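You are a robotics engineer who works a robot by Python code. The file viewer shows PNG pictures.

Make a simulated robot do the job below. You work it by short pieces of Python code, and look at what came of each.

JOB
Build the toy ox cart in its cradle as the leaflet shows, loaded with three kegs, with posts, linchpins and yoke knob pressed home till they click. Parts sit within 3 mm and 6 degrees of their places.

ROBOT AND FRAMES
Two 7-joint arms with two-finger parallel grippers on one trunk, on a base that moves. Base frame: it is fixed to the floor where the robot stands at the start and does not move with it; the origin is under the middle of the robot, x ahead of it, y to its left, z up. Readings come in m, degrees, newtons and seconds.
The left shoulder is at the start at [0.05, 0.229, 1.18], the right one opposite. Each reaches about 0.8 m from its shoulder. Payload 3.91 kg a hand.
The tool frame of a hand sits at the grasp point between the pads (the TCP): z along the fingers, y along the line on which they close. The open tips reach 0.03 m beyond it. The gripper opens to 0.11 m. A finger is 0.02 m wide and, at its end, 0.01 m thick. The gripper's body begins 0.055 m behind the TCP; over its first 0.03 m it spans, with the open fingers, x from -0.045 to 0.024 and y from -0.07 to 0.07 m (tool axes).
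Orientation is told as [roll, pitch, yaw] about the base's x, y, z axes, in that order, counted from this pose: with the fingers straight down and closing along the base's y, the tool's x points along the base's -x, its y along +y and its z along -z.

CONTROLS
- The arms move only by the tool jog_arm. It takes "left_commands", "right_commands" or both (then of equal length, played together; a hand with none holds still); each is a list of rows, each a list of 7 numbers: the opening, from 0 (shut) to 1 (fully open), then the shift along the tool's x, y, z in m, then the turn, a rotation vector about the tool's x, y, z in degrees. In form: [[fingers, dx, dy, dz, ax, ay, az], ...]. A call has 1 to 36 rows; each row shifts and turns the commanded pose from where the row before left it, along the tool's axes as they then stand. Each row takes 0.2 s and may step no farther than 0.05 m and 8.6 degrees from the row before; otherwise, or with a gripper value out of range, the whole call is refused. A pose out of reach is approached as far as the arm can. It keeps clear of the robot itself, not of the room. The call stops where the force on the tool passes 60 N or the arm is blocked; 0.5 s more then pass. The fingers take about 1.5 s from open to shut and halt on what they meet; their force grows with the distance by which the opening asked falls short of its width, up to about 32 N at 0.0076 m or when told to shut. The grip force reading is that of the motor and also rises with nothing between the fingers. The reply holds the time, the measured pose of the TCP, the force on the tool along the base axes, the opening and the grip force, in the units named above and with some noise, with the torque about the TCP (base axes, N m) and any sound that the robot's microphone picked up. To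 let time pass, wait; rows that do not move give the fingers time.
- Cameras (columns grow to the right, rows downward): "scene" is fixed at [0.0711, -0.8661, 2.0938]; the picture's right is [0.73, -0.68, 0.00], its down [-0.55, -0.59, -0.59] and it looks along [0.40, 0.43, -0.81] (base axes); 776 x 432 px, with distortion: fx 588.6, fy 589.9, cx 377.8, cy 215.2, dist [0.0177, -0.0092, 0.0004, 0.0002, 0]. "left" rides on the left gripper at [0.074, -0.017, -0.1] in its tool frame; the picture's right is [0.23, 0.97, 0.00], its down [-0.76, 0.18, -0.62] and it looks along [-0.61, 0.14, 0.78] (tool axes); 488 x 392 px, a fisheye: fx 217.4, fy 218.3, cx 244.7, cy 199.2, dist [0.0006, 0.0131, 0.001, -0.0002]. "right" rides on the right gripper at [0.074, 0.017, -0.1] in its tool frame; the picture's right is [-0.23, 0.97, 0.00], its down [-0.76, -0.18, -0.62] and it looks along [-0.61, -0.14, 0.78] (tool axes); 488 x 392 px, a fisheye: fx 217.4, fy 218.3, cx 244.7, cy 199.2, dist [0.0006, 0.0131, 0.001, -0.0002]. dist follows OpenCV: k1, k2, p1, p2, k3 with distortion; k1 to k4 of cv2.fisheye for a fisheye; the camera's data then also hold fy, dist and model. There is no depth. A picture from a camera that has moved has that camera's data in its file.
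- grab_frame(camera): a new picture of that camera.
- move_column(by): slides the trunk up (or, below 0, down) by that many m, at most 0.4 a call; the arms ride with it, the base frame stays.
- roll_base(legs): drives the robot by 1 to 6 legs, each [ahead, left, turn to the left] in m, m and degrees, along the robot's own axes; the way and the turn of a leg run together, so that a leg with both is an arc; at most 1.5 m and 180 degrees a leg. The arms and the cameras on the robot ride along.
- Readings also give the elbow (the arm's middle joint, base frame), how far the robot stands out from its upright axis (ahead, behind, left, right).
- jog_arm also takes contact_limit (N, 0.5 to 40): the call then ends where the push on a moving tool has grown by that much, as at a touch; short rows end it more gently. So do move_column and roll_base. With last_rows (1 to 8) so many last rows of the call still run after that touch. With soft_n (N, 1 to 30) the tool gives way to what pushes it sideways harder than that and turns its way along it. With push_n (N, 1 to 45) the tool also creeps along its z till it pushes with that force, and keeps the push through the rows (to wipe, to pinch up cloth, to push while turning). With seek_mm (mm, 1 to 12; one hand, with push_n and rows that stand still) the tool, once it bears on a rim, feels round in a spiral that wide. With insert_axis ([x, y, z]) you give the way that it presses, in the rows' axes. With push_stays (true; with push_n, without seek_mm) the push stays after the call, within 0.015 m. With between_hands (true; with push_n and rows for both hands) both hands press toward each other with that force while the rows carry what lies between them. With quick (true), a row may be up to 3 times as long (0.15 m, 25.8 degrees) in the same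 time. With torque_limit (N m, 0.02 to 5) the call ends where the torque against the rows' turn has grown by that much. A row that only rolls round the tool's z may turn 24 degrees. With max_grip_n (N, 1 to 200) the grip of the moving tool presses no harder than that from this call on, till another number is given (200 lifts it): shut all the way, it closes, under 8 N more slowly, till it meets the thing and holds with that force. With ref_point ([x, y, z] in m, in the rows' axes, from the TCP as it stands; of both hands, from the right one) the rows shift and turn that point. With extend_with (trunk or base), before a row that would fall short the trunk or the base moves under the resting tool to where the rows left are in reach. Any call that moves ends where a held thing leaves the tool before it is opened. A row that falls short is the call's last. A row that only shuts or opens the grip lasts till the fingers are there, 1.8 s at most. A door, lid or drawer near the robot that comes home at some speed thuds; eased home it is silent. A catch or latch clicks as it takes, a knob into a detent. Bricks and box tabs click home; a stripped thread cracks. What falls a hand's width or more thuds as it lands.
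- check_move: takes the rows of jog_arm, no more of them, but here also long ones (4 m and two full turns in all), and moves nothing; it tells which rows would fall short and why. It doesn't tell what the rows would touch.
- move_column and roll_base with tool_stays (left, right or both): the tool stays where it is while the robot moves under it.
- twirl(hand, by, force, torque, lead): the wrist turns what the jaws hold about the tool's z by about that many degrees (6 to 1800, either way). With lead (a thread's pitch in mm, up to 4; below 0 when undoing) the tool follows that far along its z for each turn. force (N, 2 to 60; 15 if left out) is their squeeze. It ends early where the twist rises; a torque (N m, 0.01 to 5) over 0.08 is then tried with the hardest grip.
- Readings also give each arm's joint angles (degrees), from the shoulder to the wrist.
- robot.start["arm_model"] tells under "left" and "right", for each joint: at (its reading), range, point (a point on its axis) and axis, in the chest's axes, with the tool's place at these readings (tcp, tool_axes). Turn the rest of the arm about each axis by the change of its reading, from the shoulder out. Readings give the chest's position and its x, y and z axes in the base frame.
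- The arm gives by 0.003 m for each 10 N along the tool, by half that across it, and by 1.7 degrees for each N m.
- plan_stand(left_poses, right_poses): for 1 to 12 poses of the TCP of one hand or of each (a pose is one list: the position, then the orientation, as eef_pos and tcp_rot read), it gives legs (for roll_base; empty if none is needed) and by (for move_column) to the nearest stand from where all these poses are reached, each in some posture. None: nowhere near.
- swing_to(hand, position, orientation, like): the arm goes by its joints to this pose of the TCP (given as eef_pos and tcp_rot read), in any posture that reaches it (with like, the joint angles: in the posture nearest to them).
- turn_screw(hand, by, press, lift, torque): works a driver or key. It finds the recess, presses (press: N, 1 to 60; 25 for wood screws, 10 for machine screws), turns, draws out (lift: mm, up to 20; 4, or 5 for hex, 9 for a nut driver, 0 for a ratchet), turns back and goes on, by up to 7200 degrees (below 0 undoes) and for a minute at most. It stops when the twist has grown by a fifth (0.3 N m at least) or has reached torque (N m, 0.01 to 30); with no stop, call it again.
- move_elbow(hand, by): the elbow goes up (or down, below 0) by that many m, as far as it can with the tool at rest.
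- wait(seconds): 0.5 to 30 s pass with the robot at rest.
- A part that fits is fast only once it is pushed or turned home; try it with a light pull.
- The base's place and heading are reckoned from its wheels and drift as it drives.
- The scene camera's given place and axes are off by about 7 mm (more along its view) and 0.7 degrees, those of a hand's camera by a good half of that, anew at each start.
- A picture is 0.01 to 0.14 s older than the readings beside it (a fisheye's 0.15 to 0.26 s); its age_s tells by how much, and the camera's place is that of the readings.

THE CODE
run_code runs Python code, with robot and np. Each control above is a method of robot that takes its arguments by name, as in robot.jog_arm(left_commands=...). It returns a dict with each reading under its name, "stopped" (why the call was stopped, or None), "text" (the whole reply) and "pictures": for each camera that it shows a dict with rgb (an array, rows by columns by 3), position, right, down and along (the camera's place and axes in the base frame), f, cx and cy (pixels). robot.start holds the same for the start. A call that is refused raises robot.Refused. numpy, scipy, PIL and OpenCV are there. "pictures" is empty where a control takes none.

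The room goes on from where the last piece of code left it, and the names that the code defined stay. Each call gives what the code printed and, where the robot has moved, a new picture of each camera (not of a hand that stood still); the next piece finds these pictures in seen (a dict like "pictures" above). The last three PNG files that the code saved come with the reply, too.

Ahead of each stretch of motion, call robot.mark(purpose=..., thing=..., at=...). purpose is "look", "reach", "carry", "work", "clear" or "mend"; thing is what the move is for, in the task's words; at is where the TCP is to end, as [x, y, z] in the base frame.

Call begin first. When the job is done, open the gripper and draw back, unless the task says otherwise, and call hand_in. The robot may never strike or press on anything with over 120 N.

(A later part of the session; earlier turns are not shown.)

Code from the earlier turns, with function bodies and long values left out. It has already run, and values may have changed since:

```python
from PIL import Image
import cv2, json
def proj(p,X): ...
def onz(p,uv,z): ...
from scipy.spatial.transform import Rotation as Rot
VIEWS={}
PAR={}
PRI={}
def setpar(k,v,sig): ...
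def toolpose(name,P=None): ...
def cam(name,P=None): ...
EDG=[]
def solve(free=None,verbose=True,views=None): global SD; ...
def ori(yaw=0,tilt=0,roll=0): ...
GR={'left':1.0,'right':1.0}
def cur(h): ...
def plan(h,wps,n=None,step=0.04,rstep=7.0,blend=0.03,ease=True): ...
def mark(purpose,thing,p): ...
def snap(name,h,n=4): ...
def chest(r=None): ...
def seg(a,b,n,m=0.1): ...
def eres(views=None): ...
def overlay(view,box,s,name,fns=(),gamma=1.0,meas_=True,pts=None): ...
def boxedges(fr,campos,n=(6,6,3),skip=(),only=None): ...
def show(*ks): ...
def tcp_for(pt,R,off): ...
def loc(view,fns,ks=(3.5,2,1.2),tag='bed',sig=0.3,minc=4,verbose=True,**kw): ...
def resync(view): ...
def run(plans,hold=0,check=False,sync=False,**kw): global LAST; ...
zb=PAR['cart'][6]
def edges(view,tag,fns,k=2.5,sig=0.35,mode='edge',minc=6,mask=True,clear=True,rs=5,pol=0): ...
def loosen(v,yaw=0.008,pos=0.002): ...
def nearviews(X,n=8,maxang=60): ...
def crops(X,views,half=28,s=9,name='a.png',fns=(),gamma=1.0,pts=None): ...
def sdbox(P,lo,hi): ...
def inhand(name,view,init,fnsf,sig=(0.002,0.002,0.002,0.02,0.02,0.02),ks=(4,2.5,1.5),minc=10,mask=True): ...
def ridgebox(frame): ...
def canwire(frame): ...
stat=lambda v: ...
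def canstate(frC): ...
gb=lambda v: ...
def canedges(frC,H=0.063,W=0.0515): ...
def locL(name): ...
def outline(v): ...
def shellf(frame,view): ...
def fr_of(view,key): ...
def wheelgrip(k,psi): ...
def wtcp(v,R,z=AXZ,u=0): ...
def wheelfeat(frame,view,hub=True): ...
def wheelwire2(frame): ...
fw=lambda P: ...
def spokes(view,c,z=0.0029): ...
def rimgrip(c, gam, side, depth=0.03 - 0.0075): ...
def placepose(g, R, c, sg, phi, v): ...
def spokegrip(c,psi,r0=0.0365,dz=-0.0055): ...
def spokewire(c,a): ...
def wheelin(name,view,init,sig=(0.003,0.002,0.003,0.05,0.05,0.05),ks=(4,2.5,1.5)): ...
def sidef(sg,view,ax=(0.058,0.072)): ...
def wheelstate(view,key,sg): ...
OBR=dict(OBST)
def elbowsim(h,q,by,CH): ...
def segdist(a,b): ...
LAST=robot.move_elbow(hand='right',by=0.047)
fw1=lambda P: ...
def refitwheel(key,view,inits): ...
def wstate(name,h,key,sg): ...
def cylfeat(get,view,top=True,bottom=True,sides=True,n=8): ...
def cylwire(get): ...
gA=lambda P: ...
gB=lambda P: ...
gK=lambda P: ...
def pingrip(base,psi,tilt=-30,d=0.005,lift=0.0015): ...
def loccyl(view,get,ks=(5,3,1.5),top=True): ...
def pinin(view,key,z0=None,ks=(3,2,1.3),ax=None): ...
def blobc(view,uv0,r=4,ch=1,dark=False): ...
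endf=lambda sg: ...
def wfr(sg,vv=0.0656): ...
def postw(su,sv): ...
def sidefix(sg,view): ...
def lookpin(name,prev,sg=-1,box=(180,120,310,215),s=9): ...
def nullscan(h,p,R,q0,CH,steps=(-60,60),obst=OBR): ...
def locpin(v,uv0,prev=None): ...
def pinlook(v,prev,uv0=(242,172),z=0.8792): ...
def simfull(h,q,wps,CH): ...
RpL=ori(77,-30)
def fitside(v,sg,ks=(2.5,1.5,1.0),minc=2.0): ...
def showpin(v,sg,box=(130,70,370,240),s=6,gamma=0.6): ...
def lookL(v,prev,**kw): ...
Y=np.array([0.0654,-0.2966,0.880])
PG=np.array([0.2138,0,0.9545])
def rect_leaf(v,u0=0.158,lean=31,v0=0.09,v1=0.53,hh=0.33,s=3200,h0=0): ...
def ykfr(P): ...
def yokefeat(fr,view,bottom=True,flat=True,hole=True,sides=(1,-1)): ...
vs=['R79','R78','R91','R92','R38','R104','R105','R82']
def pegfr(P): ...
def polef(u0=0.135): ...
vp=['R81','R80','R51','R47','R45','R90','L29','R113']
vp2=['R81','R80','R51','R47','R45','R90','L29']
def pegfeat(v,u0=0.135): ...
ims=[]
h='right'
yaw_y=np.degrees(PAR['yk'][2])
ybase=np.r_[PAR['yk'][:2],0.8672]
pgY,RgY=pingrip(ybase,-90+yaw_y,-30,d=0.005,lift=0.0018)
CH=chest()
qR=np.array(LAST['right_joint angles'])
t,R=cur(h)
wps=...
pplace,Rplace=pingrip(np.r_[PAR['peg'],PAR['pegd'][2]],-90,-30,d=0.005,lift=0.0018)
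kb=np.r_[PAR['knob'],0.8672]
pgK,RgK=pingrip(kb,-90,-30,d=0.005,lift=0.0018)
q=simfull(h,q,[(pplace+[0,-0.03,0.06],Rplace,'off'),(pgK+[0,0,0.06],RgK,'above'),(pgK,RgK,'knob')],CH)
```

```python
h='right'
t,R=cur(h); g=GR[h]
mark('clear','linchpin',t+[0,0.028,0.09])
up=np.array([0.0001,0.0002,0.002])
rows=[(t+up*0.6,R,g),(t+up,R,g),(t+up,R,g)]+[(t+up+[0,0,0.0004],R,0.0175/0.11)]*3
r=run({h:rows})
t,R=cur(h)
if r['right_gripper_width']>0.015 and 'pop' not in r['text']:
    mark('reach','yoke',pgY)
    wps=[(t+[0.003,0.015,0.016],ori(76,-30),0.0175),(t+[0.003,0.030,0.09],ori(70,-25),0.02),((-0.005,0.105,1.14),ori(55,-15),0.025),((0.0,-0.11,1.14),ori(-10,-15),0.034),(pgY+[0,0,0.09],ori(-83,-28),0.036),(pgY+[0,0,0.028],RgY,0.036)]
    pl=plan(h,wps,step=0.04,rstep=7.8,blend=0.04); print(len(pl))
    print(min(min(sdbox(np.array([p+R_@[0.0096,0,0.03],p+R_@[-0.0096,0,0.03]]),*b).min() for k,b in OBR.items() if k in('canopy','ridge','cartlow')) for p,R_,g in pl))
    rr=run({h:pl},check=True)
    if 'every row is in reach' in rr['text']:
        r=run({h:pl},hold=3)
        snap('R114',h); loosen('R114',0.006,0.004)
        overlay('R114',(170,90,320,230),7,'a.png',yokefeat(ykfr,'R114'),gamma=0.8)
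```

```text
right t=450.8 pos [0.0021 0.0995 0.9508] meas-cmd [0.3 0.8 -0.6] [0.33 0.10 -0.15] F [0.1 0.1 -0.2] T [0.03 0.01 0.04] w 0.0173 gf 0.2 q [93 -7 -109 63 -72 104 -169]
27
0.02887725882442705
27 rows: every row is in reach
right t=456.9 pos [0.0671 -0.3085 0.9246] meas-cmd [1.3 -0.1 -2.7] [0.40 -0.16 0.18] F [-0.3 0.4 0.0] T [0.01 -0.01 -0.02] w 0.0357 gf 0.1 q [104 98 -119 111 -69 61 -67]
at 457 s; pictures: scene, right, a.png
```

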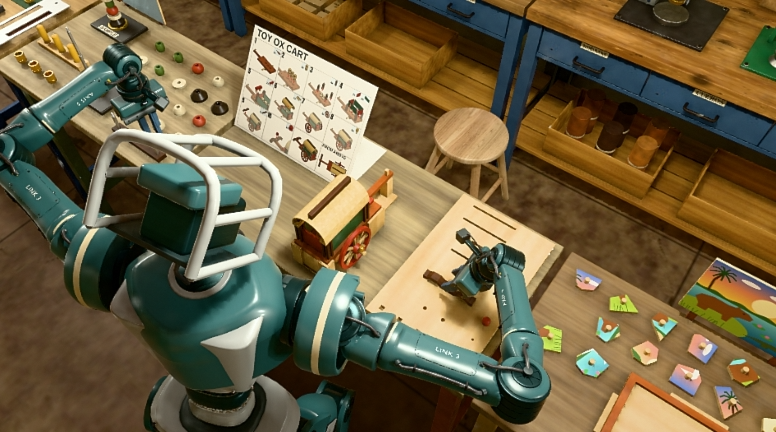

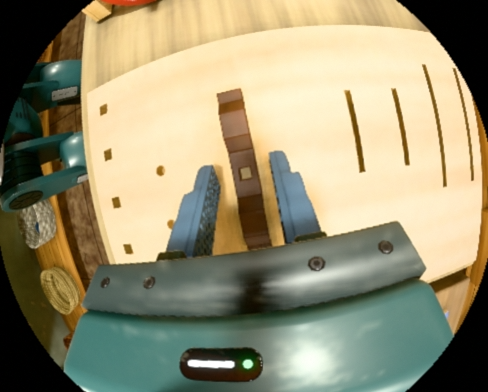

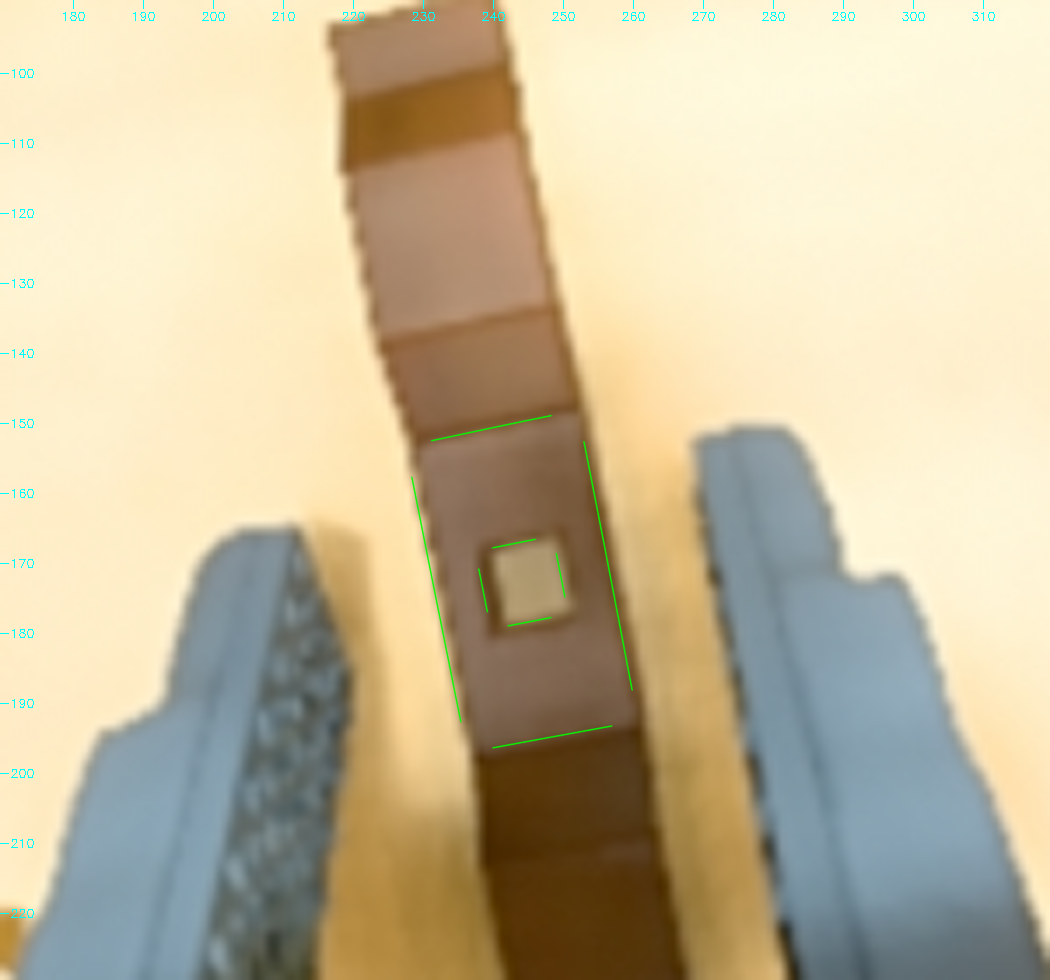

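```python
h='right'; v='R114'
def yokelong(fr,L0=0.03,L1=0.043,z=0.0205):
    def S(s,sy):
        def g(P):
            t,R=fr(P); w=P['ykd'][0]; return seg([s*w,sy*L0,z],[s*w,sy*L1,z],4,0)@R.T+t
        return g
    return [S(s,sy) for s in (1,-1) for sy in (1,-1)]
loc(v,yokefeat(ykfr,v,bottom=False),ks=(2,1.3,1.0),tag='yoke',mask=False)
resync(v)
t,R=cur(h); print(np.round((pgY-t)*1000,1))
pl=[(t+(pgY-t)*np.array([min(1,1.6*s),min(1,1.6*s),s]),RgY,(0.036-0.007*s)/0.11) for s in (0.12,0.3,0.5,0.68,0.82,0.93,1.0)]
r=run({h:pl},hold=3,contact_limit=3)
snap('R115',h); v='R115'; PAR['view_'+v]=PAR['view_R114'].copy(); loosen(v,0.006,0.004)
loc(v,yokefeat(ykfr,v,bottom=False),ks=(2.5,1.3,1.0),tag='yoke',mask=False)
t,R=toolpose(v); print('yoke base in tool',np.round(R.T@(ybase-t)*1000,1),'target',np.round(RgY.T@(ybase-pgY)*1000,1),'corner z',(t+R@[-0.0096,0,0.0295])[2])
overlay(v,(170,90,320,230),7,'a.png',yokefeat(ykfr,v)+yokelong(ykfr),gamma=0.8)
```

```text
R114 yoke 38 med 0.37 | 
view corr [-0.7  0.2 -1.4] [-0.   -0.01 -0.12] tool [ 0.0671 -0.3081  0.9228]
[ -1.4  -0.2 -23.5]
right t=459.1 pos [0.0659 -0.3069 0.9019] meas-cmd [0.2 1.5 2.6] [0.40 -0.16 0.18] F [0.5 0.2 0.1] T [0.02 0.04 -0.02] w 0.03 gf 0.0 q [101 96 -121 110 -69 56 -69]
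R115 yoke 42 med 0.33 | 
view corr [-0.5  0.7 -1.5] [ 0.   -0.01  0.04] tool [ 0.0656 -0.3062  0.8999]
yoke base in tool [-8.5 -0.  33. ] target [-6.2 -0.  33.6] corner z 0.8696295663062324
at 459 s; pictures: scene, right, a.png
```

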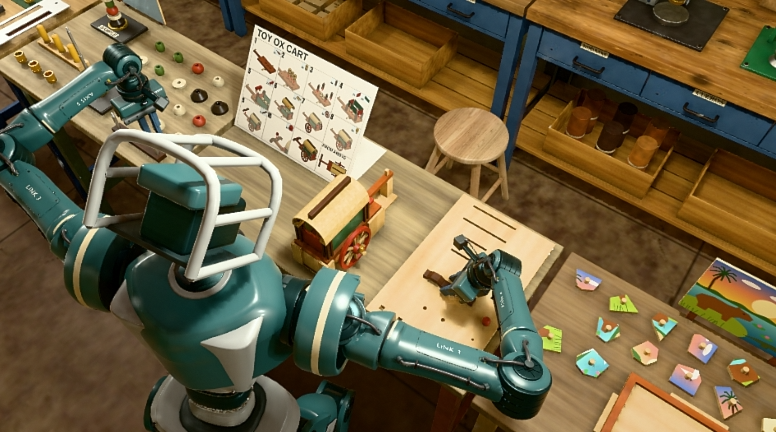

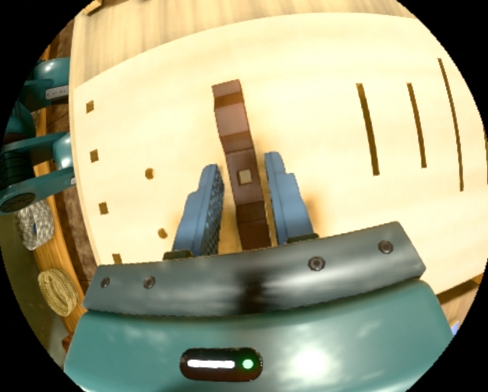

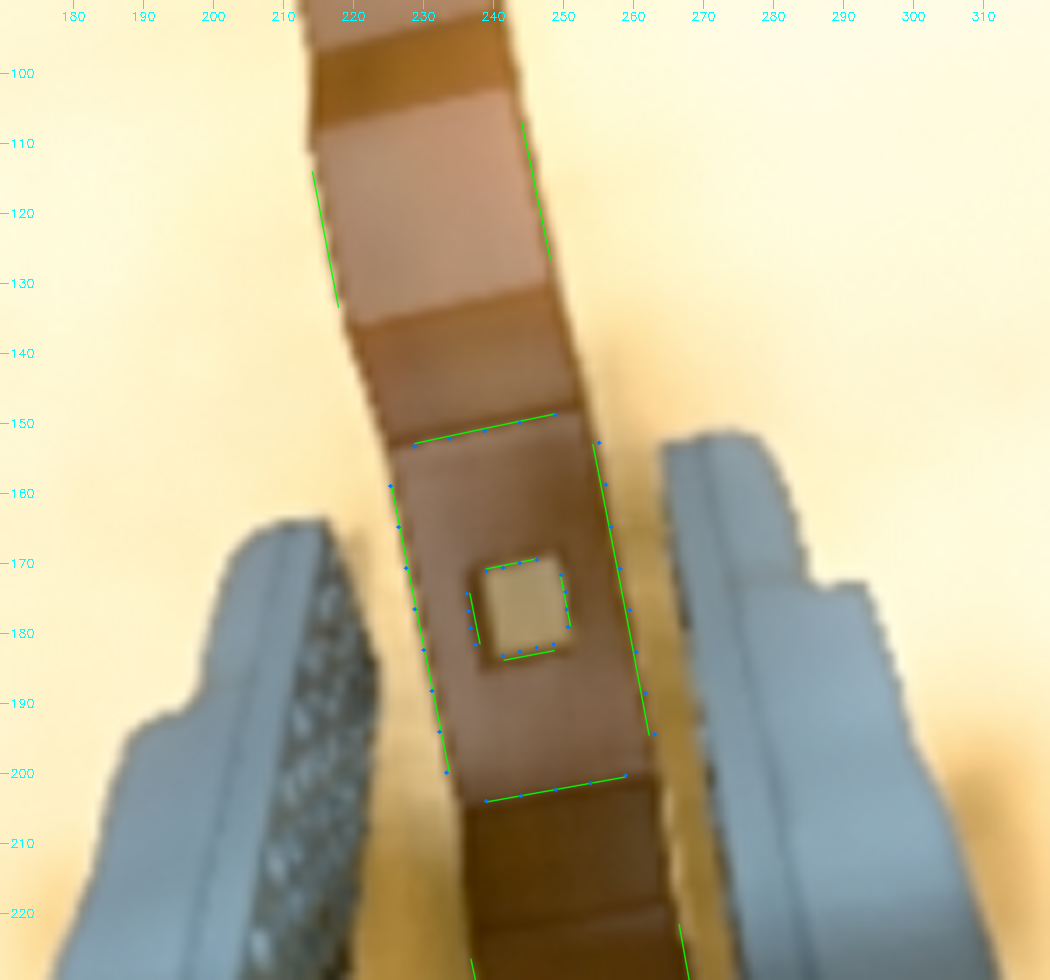

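```python
h='right'; resync('R115')
t,R=cur(h)
r=run({h:[(t,R,0.0)]},hold=2,max_grip_n=30)
snap('R116',h); v='R116'; PAR['view_'+v]=PAR['view_R115'].copy()
tt,RR=toolpose(v); ty,Ry_=ykfr(PAR)
init=np.r_[RR.T@(ty-tt),Rot.from_matrix(RR.T@Ry_).as_rotvec()]
yf=lambda fr,v=v:yokefeat(fr,v,bottom=False)+yokelong(fr)[0:1]+yokelong(fr)[2:3]
frY=inhand('h_yk',v,init,yf,sig=(0.001,0.001,0.001,0.01,0.01,0.01),ks=(2,1.3,1.0),minc=4,mask=False)
print(np.round(init[:3]*1000,1),np.round(np.degrees(init[3:]),2))
overlay(v,(170,90,320,230),7,'a.png',yf(frY),gamma=0.8)
```

```text
right t=460.1 pos [0.0656 -0.3065 0.9020] meas-cmd [-0.0 -0.3 2.1] [0.40 -0.16 0.18] F [-0.1 0.0 0.1] T [-0.02 0.04 -0.03] w 0.0193 gf 31.9 q [101 96 -121 110 -69 56 -68]
R116 h_yk 38 med 0.33 | 
h_yk [-9.5  0.3 33.1] [110.52 110.66  30.04] sd [0.3 0.1 0.4] [0.37 0.46 0.56]
[-8.9  0.3 32.8] [110.05 110.41  30.1 ]
at 460 s; pictures: scene, right, a.png
```

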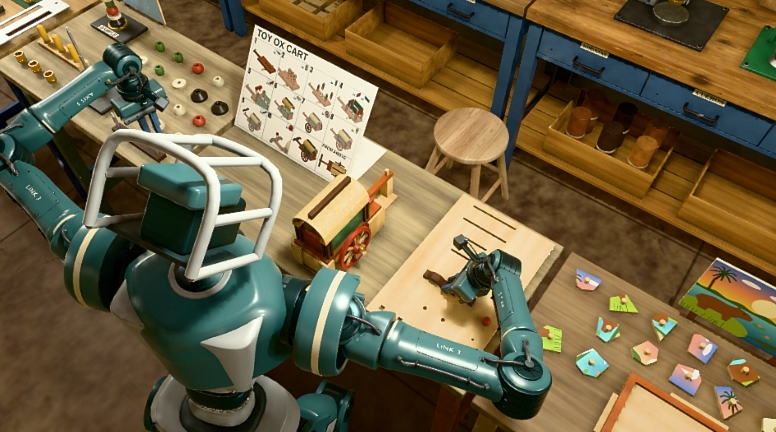

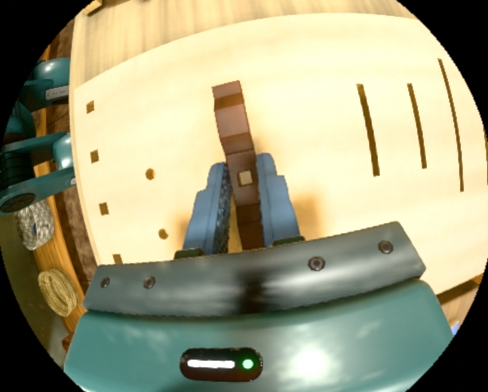

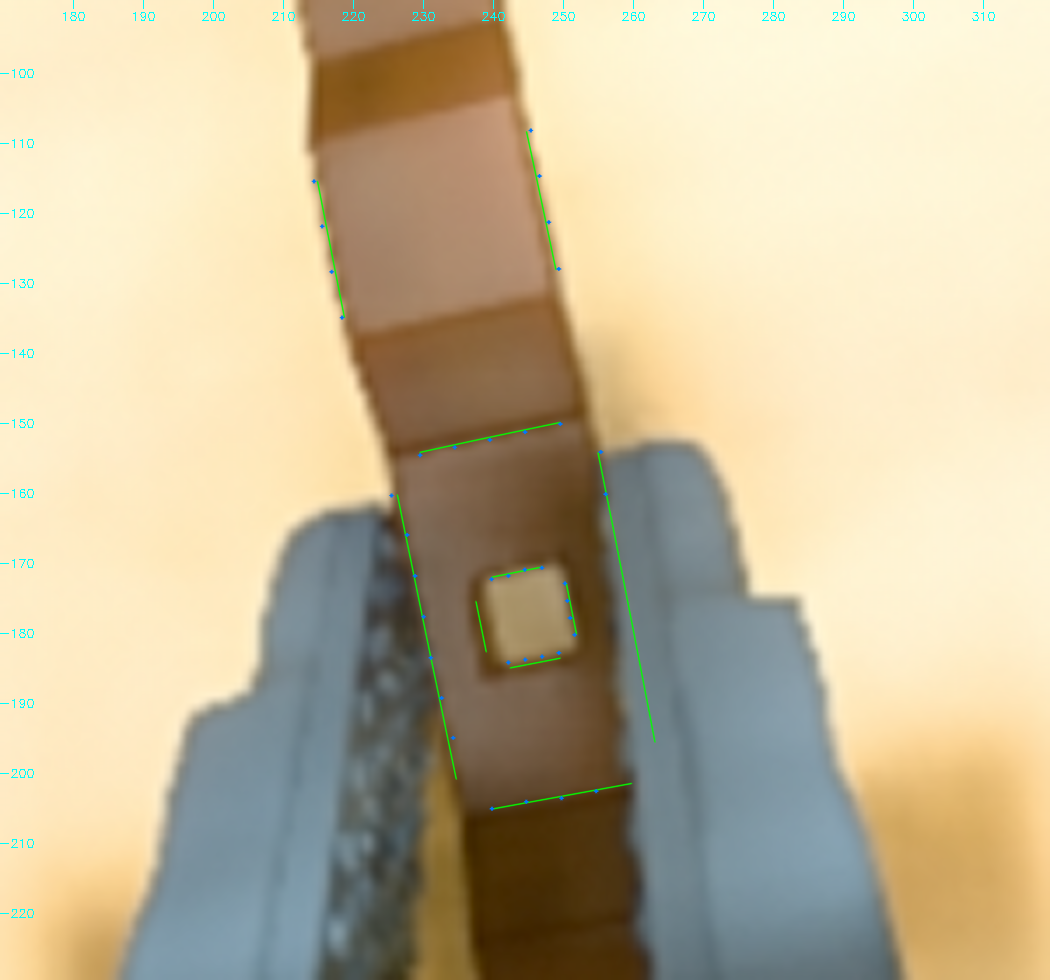

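```python
h='right'
YB=PAR['h_yk'][:3].copy(); RY=ori(-90,-30)
pegtop=np.r_[PAR['peg'],PAR['pegd'][1]]
pseat=tcp_for(np.r_[PAR['peg'],PAR['pegd'][2]],RY,YB); ph=tcp_for(pegtop+[0,0,0.010],RY,YB)
mark('carry','yoke',pseat)
t,R=cur(h)
pl=plan(h,[(t+[0,0,0.03],R,0),(t+[0.04,0.04,0.09],R,0),(np.r_[0.205,-0.14,ph[2]+0.03],RY,0),(ph+[0,0,0.022],RY,0),(ph,RY,0)],step=0.035,blend=0.03); print(len(pl))
r=run({h:pl},hold=4)
snap('R117',h); v='R117'; loosen(v,0.008,0.004)
frY=fr_of(v,'h_yk'); yf=lambda fr,v=v:yokefeat(fr,v,bottom=False)+yokelong(fr)[0:1]+yokelong(fr)[2:3]
overlay(v,(90,70,330,260),6,'a.png',yf(frY)+boxedges(pegfr,cam(v)['position'])+polef(),gamma=0.8)
```

```text
15
right t=464.0 pos [0.2126 -0.0103 0.9982] meas-cmd [-2.1 -1.0 1.9] [0.50 0.17 0.05] F [-0.1 -0.1 -0.1] T [-0.02 0.01 0.02] w 0.0193 gf 31.5 q [100 38 -110 76 -58 55 -43]
at 464 s; pictures: scene, right, a.png
```

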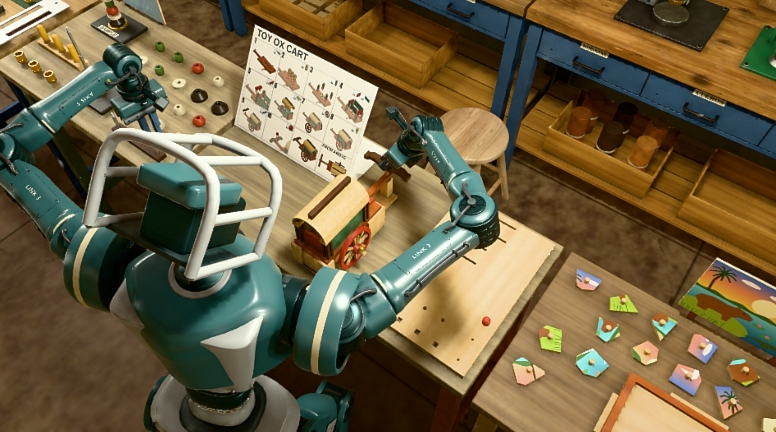

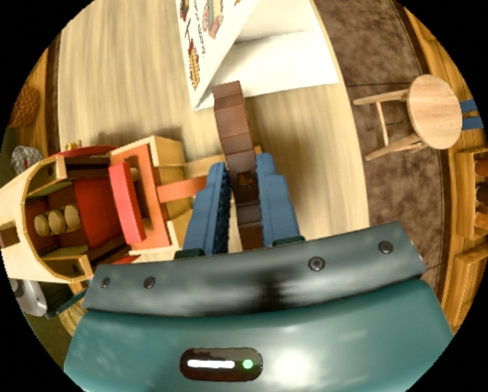

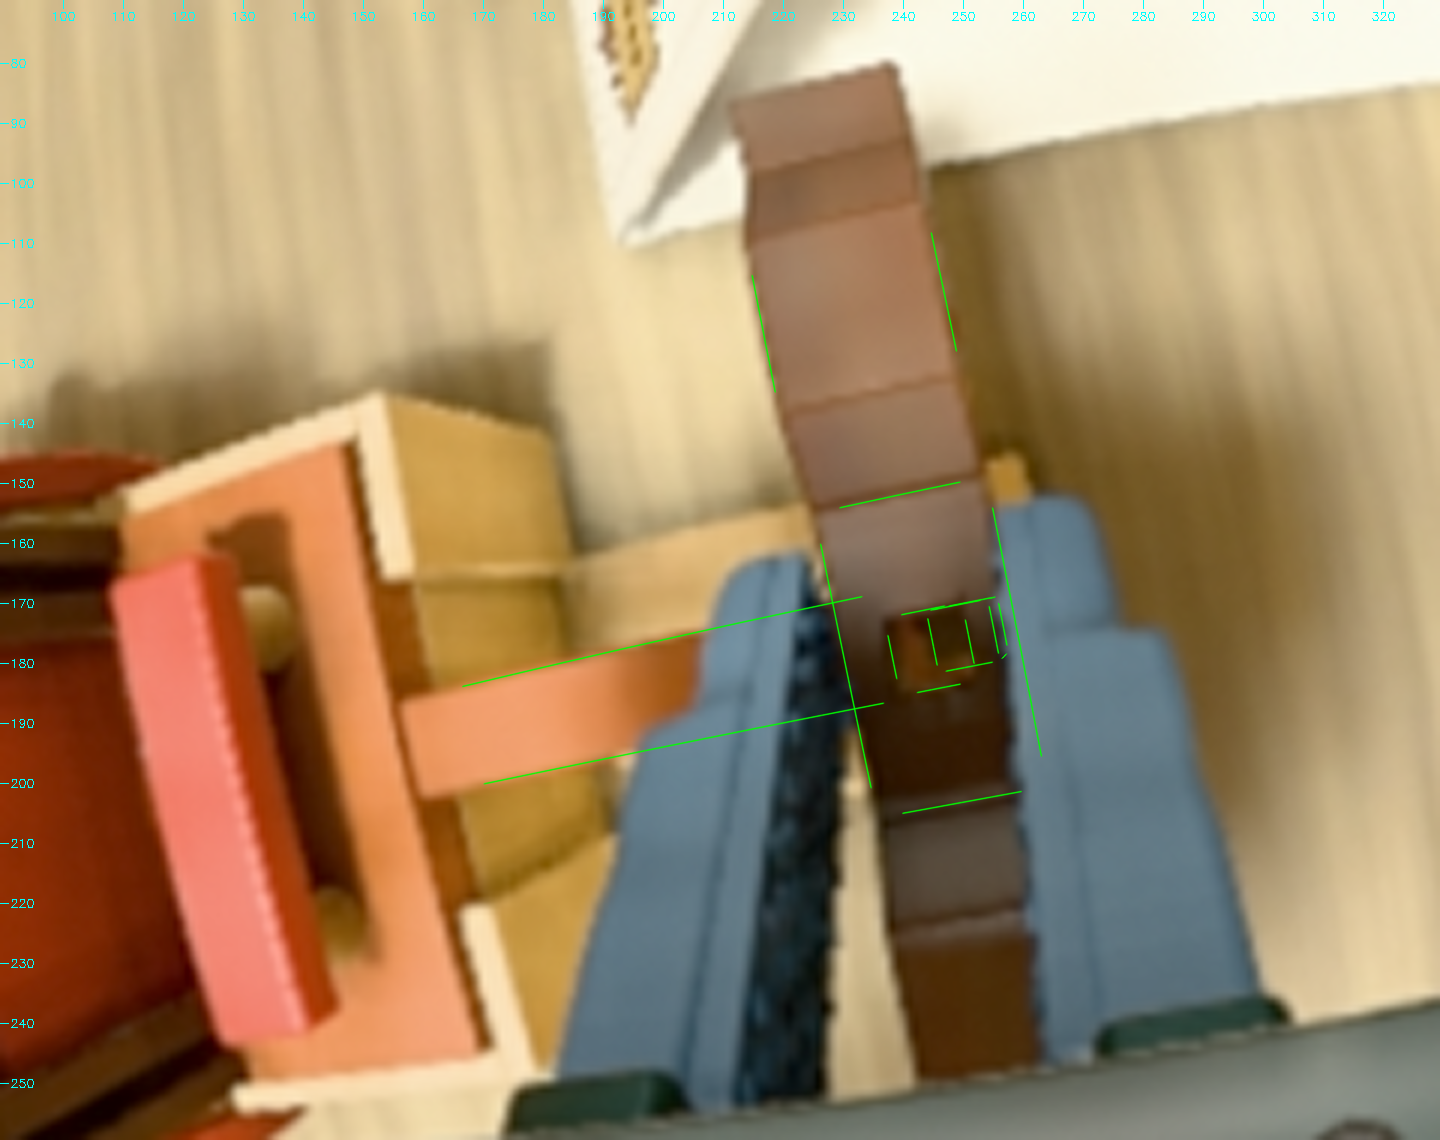

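```python
print(PAR['bedim'],PAR['seat'],PAR['sdim'],PAR['cart'])
def avgshot(h,n=12):
    return np.mean([robot.grab_frame(camera=h)['pictures'][h]['rgb'].astype(float) for i in range(n)],0)
def holeview(v,fns=(),box=(228,160,264,196),s=22,name='a.png',im=None):
    im=VIEWS[v]['p']['rgb'].astype(float) if im is None else im
    x0,y0,x1,y1=box; c=im[y0:y1,x0:x1]; hi=np.percentile(c[10:-10,8:-10],99.5); c=np.clip(c/hi,0,1)**0.7*255
    c=cv2.resize(c.astype(np.uint8),None,fx=s,fy=s,interpolation=cv2.INTER_CUBIC); c2=c.copy()
    T=lambda uv:np.round(((uv-[x0,y0]+0.5)*s-0.5)*16).astype(np.int32)
    for fn in fns: cv2.polylines(c2,[T(proj(cam(v),fn(PAR) if callable(fn) else fn))],False,(0,255,0),1,cv2.LINE_AA,4)
    for x in range((x0+4)//5*5,x1,5): cv2.putText(c2,str(x),(int((x-x0+0.5)*s)-12,12),0,0.4,(0,255,255),1); cv2.line(c2,(int((x-x0+0.5)*s),14),(int((x-x0+0.5)*s),24),(0,255,255))
    for y in range((y0+4)//5*5,y1,5): cv2.putText(c2,str(y),(12,int((y-y0+0.5)*s)+4),0,0.4,(0,255,255),1); cv2.line(c2,(0,int((y-y0+0.5)*s)),(10,int((y-y0+0.5)*s)),(0,255,255))
    Image.fromarray(np.hstack([c,c2])).save(name)
def sq(c,a,R=np.eye(3)): return np.array([np.array(c)+R@[x*a,y*a,0] for x,y in [(-1,-1),(1,-1),(1,1),(-1,1),(-1,-1)]])
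ty,Ry_=frY(PAR)
holeview('R117',[sq(ty,0.0044,Ry_),sq(ty+Ry_@[0,0,0.012],0.0044,Ry_),sq(pegtop,0.004)])
```

```text
[-0.085   0.122   0.0509  0.0134] [-0.01   -0.3053  0.8943  0.0061] [0.0172 0.0707 0.0098] [0.0678 0.0409 0.1038 0.0249 0.0379 0.0854 0.9368 0.9185 0.2138 0.9544]
at 464 s; pictures: a.png
```

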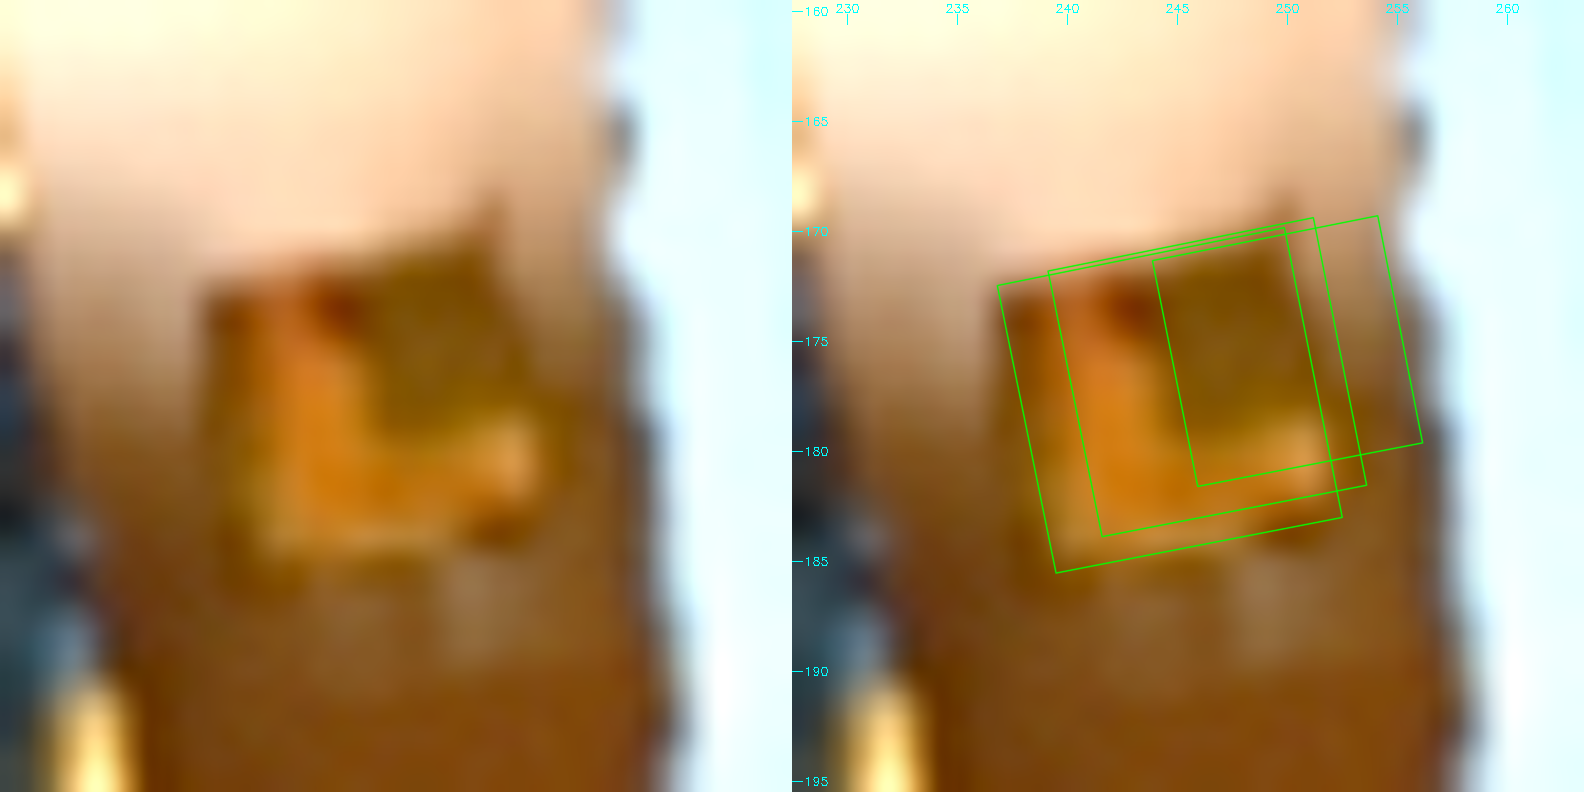

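```python
v='R117'
def frontf():
    pv=lambda P:P['peg'][1]
    out=[lambda P:seg([0.128,pv(P)+P['pegd'][3],P['pegd'][2]],[0.168,pv(P)+P['pegd'][3],P['pegd'][2]],8,0),
         lambda P:seg([0.128,pv(P)-P['pegd'][3],P['pegd'][2]],[0.158,pv(P)-P['pegd'][3],P['pegd'][2]],7,0)]
    out+=[lambda P,s=s:seg([0.122,pv(P)+s*0.012,zb],[0.122,pv(P)+s*0.046,zb],7,0) for s in (1,-1)]
    out+=[lambda P,s=s:seg([0.085,pv(P)+s*0.0509,zb],[0.118,pv(P)+s*0.0509,zb],7,0) for s in (1,-1)]
    return out
PRI['view_'+v]=(np.zeros(6),np.array([0.004,0.004,0.0015,0.002,0.002,0.015]))
loc(v,frontf(),ks=(2.5,1.5,1.0),tag='front',mask=False)
overlay(v,(100,130,270,260),8,'b.png',frontf()+[sq(pegtop,0.004)],gamma=0.8)
ty,Ry_=frY(PAR); print(ty,Rot.from_matrix(Ry_).as_euler('xyz',degrees=True))
holeview(v,[sq(ty,0.0044,Ry_),sq(ty+Ry_@[0,0,0.012],0.0044,Ry_),sq(pegtop,0.004)])
print(onz(cam(v),[[244.5,179.7]],pegtop[2])[0]+[0.004,0.004,0])
```

```text
R117 front 43 med 0.07 | 
view corr [-1.4 -0.3  0.2] [ 0.01  0.   -0.27] tool [ 0.2118 -0.0098  0.9977]
[ 0.212  -0.0012  0.9643] [ 0.5332  0.5675 -0.2634]
[0.2128 0.0005 0.9528]
at 464 s; pictures: b.png, a.png
```

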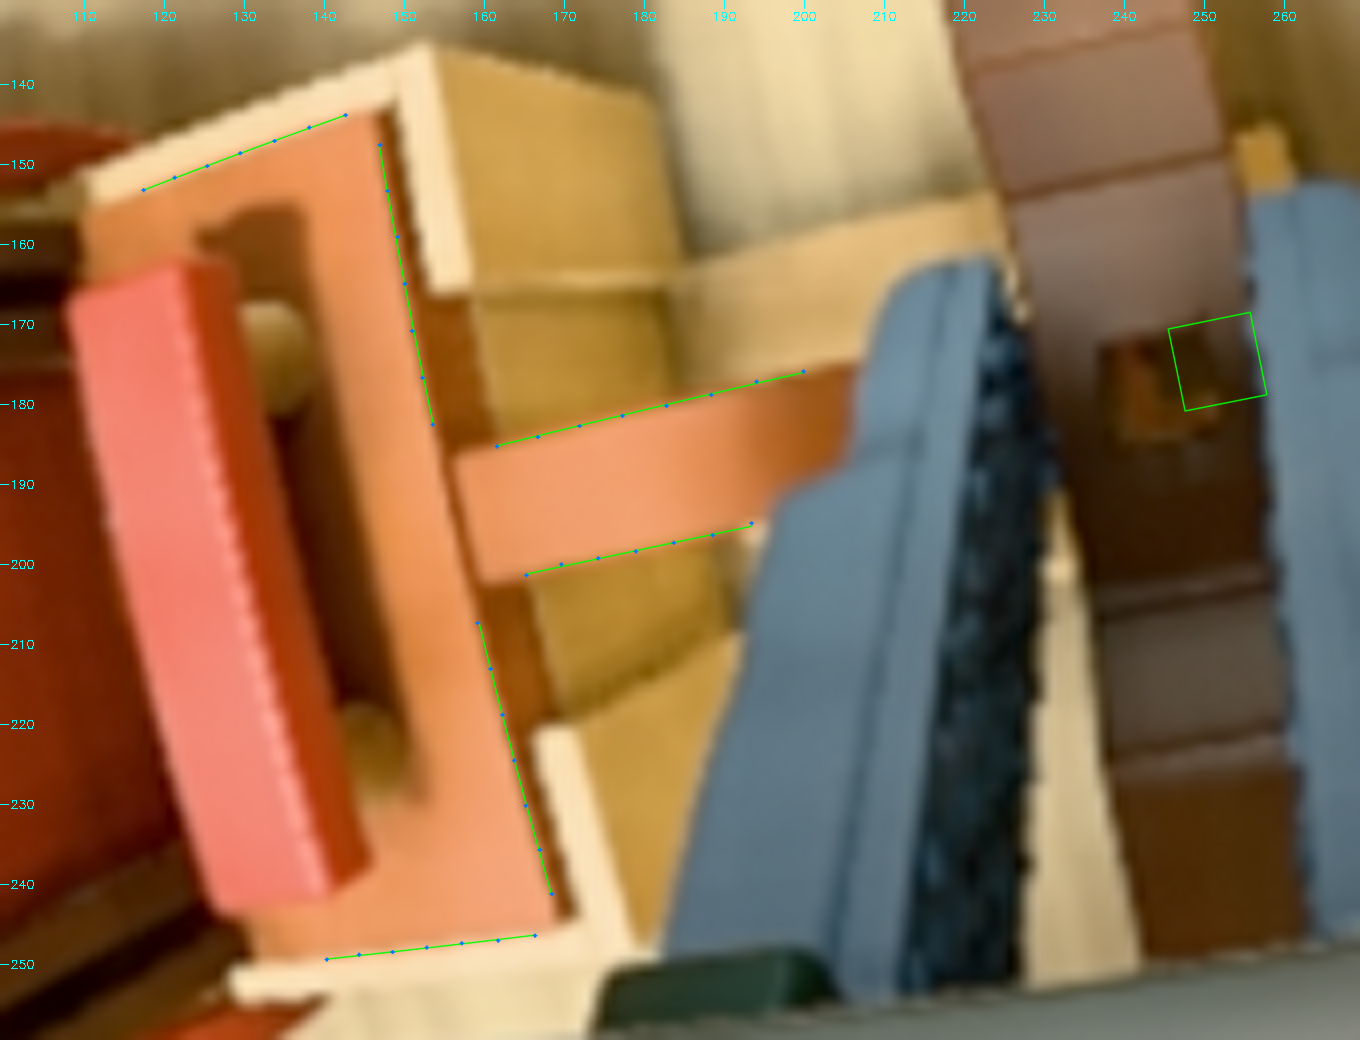

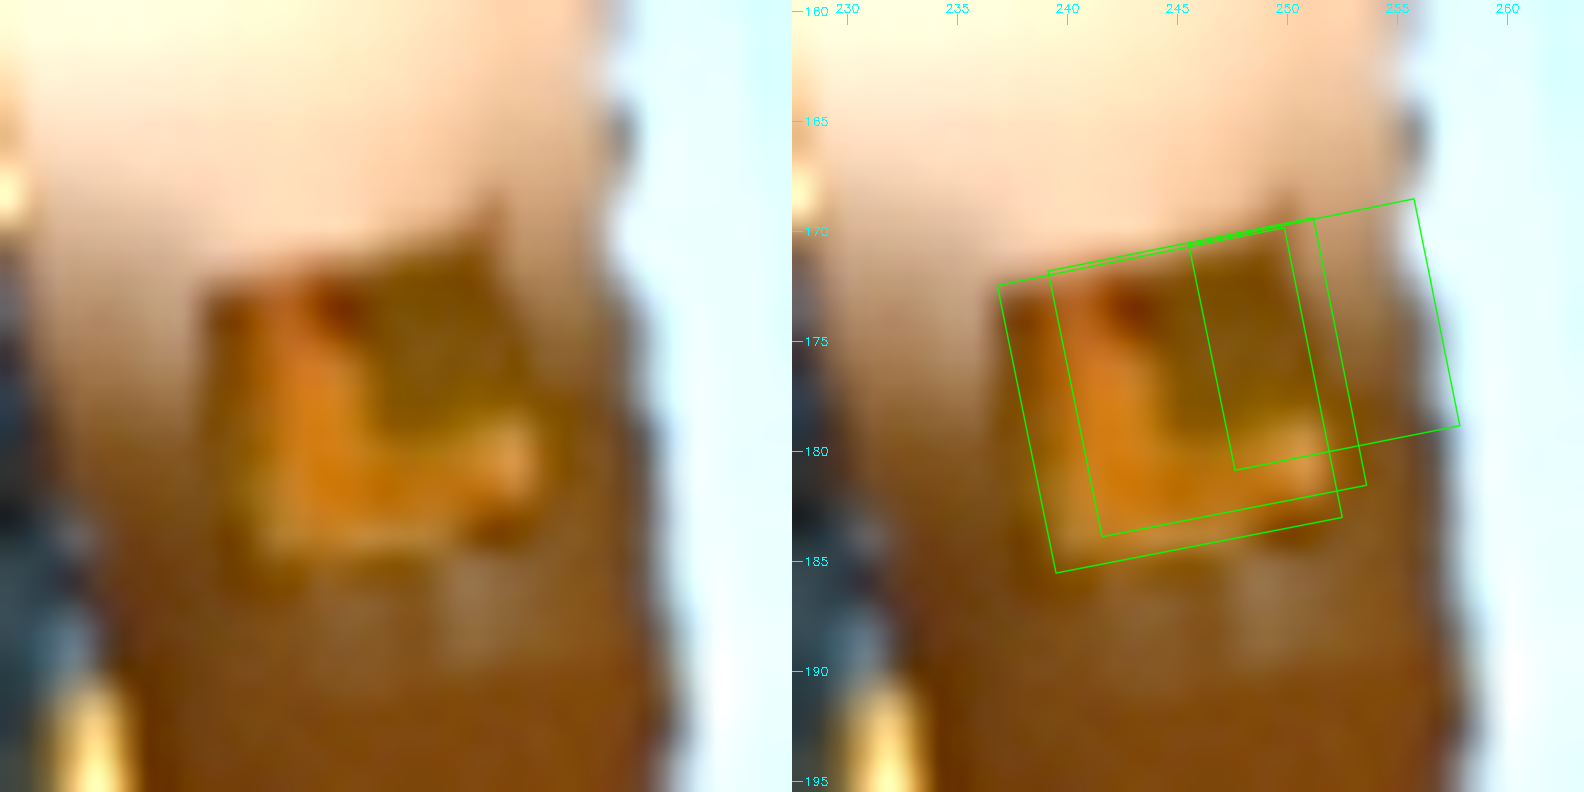

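```python
setpar('pego',[0.0],[0.002])
def pegfr(P): d=P['pegd']; return np.r_[P['peg'][0],P['peg'][1]+P['pego'][0],(d[1]+d[2])/2],np.eye(3),np.array([d[0],d[0],(d[1]-d[2])/2])
vp3=['R81','R80','R51','R47','R45','R46','R40']
EDG[:]=[e for e in EDG if e[0] not in vp3+['R90','L29']]
PRI['peg']=(np.array([0.214,-0.0009]),np.array([0.003,0.00001]))
for v in vp3: PRI['view_'+v]=(PAR['view_'+v].copy(),np.array([0.003,0.003,0.001,0.002,0.002,0.01]))
ff=lambda v:pegfeat(v,0.128)+frontf()[2:]
for k in (2.2,1.6,1.2,1.0):
    for v in vp3: edges(v,'peg',ff(v),k=k,sig=0.35,minc=5,mask=True)
    solve(free=['peg','pego','pegd']+['view_'+v for v in vp3],views=vp3,verbose=False)
eres(vp3); show('peg','pego','pegd')
ims=[]
for v in ['R81','R51','R47','R45']:
    uv=proj(cam(v),[0.16,0,0.94])[0]; ims.append(overlay(v,(int(uv[0])-100,int(uv[1])-70,int(uv[0])+100,int(uv[1])+70),4,None,ff(v),gamma=0.9))
ims=[np.pad(i,((0,560-i.shape[0]),(0,800-i.shape[1]),(0,0))) for i in ims]
Image.fromarray(np.vstack([np.hstack(ims[:2]),np.hstack(ims[2:])])).save('b.png')
```

```text
R81 peg 67 med 0.18 | R80 peg 64 med 0.18 | R51 peg 78 med 0.19 | R47 peg 75 med 0.15 | R45 peg 79 med 0.19 | R46 peg 73 med 0.17 | R40 peg 74 med 0.18 | 
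peg [ 0.2103 -0.0009] sd [0.2 0. ]
pego [-0.] sd [0.1]
pegd [0.0039 0.955  0.9359 0.0076 0.229 ] sd [0.  0.2 0.2 0.  4. ]
at 464 s; pictures: b.png
```

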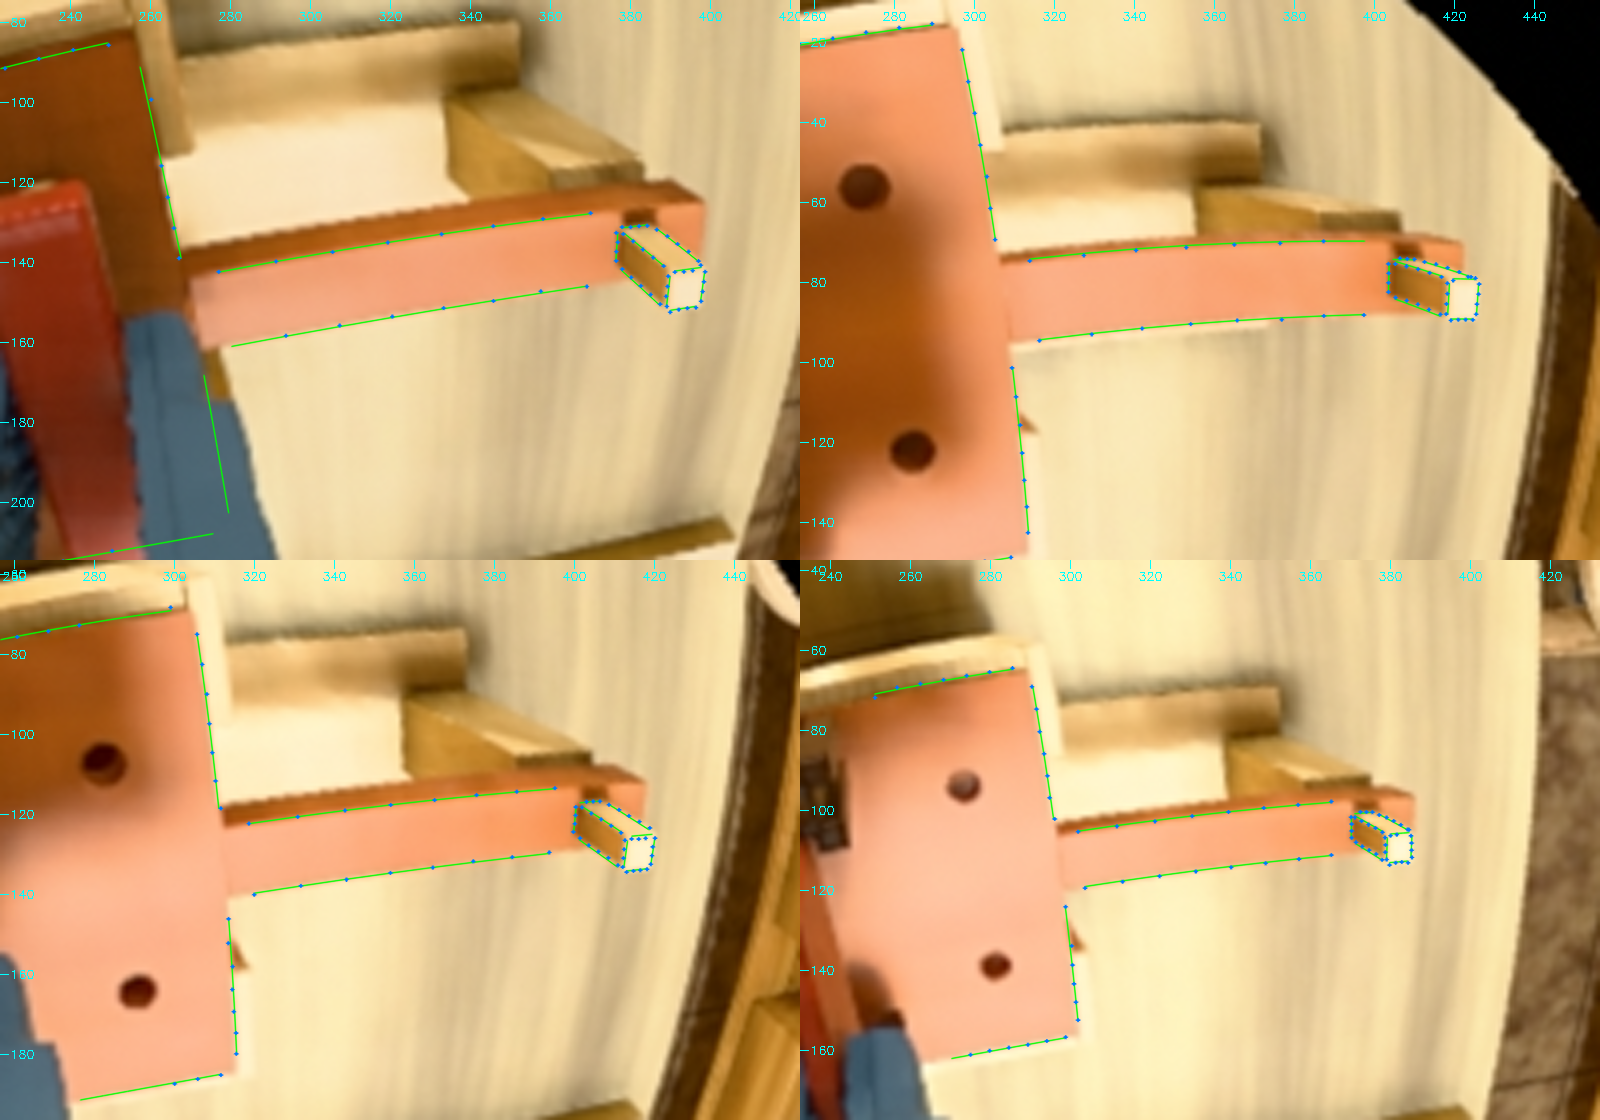

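```python
junc=[lambda P:seg([0.122,P['peg'][1]-0.005,P['pegd'][2]],[0.122,P['peg'][1]+0.005,P['pegd'][2]],8,0)]
PAR['pegd'][2]=0.9328; PAR['pegd'][1]=0.9522; PAR['peg'][0]=0.213
for k in (1.5,1.0):
    edges('R117','front',frontf()+junc,k=k,sig=0.15,minc=5,mask=False)
    solve(free=['pegd','view_R117'],views=['R117'],verbose=False)
show('pegd')
zp=PAR['pegd'][2]
PRI['pegd']=(np.array([0.004,0.9525,zp,0.0078,0.229]),np.array([0.001,0.003,0.00003,0.001,0.004]))
for k in (1.6,1.2,1.0):
    solve(free=['peg','pego','pegd']+['view_'+v for v in vp3],views=vp3,verbose=False)
    for v in vp3: edges(v,'peg',ff(v),k=k,sig=0.35,minc=5,mask=True)
eres(vp3); show('peg','pego','pegd')
for v in vp3: print(v,np.round(PAR['view_'+v][:3]*1000,1),np.round(np.degrees(PAR['view_'+v][3:]),2))
v='R117'; solve(free=['view_R117'],views=['R117'],verbose=False)
pegtop=np.r_[PAR['peg'],PAR['pegd'][1]]
ty,Ry_=frY(PAR); print(ty,Rot.from_matrix(Ry_).as_euler('xyz',degrees=True))
holeview(v,[sq(ty,0.0044,Ry_),sq(pegtop,0.0039)])
print(onz(cam(v),[[244.5,179.7]],pegtop[2])[0]+[0.0039,0.0039,0])
```

```text
pegd [0.0038 0.9545 0.9338 0.0077 0.229 ] sd [1.  2.  0.1 0.  4. ]
R81 peg 69 med 0.24 | R80 peg 66 med 0.20 | R51 peg 79 med 0.25 | R47 peg 74 med 0.22 | R45 peg 78 med 0.27 | R46 peg 73 med 0.23 | R40 peg 77 med 0.20 | 
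peg [ 0.2114 -0.0009] sd [0.1 0. ]
pego [0.0002] sd [0.1]
pegd [0.0039 0.9531 0.9339 0.0077 0.229 ] sd [0.  0.1 0.  0.  4. ]
R81 [-1.5 -0.1 -1.2] [-0.07  0.07 -0.  ]
R80 [-2.  -1.2 -1.3] [ 0.05 -0.08 -0.15]
R51 [-2.2 -1.2 -1. ] [0.07 0.21 0.14]
R47 [-2.2 -3.1 -0.9] [-0.08  0.39  0.12]
R45 [-2.8 -3.3 -2.5] [0.01 0.1  0.3 ]
R46 [-2.5 -3.3 -2.3] [0.02 0.19 0.41]
R40 [-2.7 -1.1 -0.3] [-0.04  0.08  0.02]
[ 0.212  -0.0013  0.9642] [ 0.5673  0.5942 -0.2895]
[0.2128 0.0003 0.9531]
at 464 s; pictures: a.png
```

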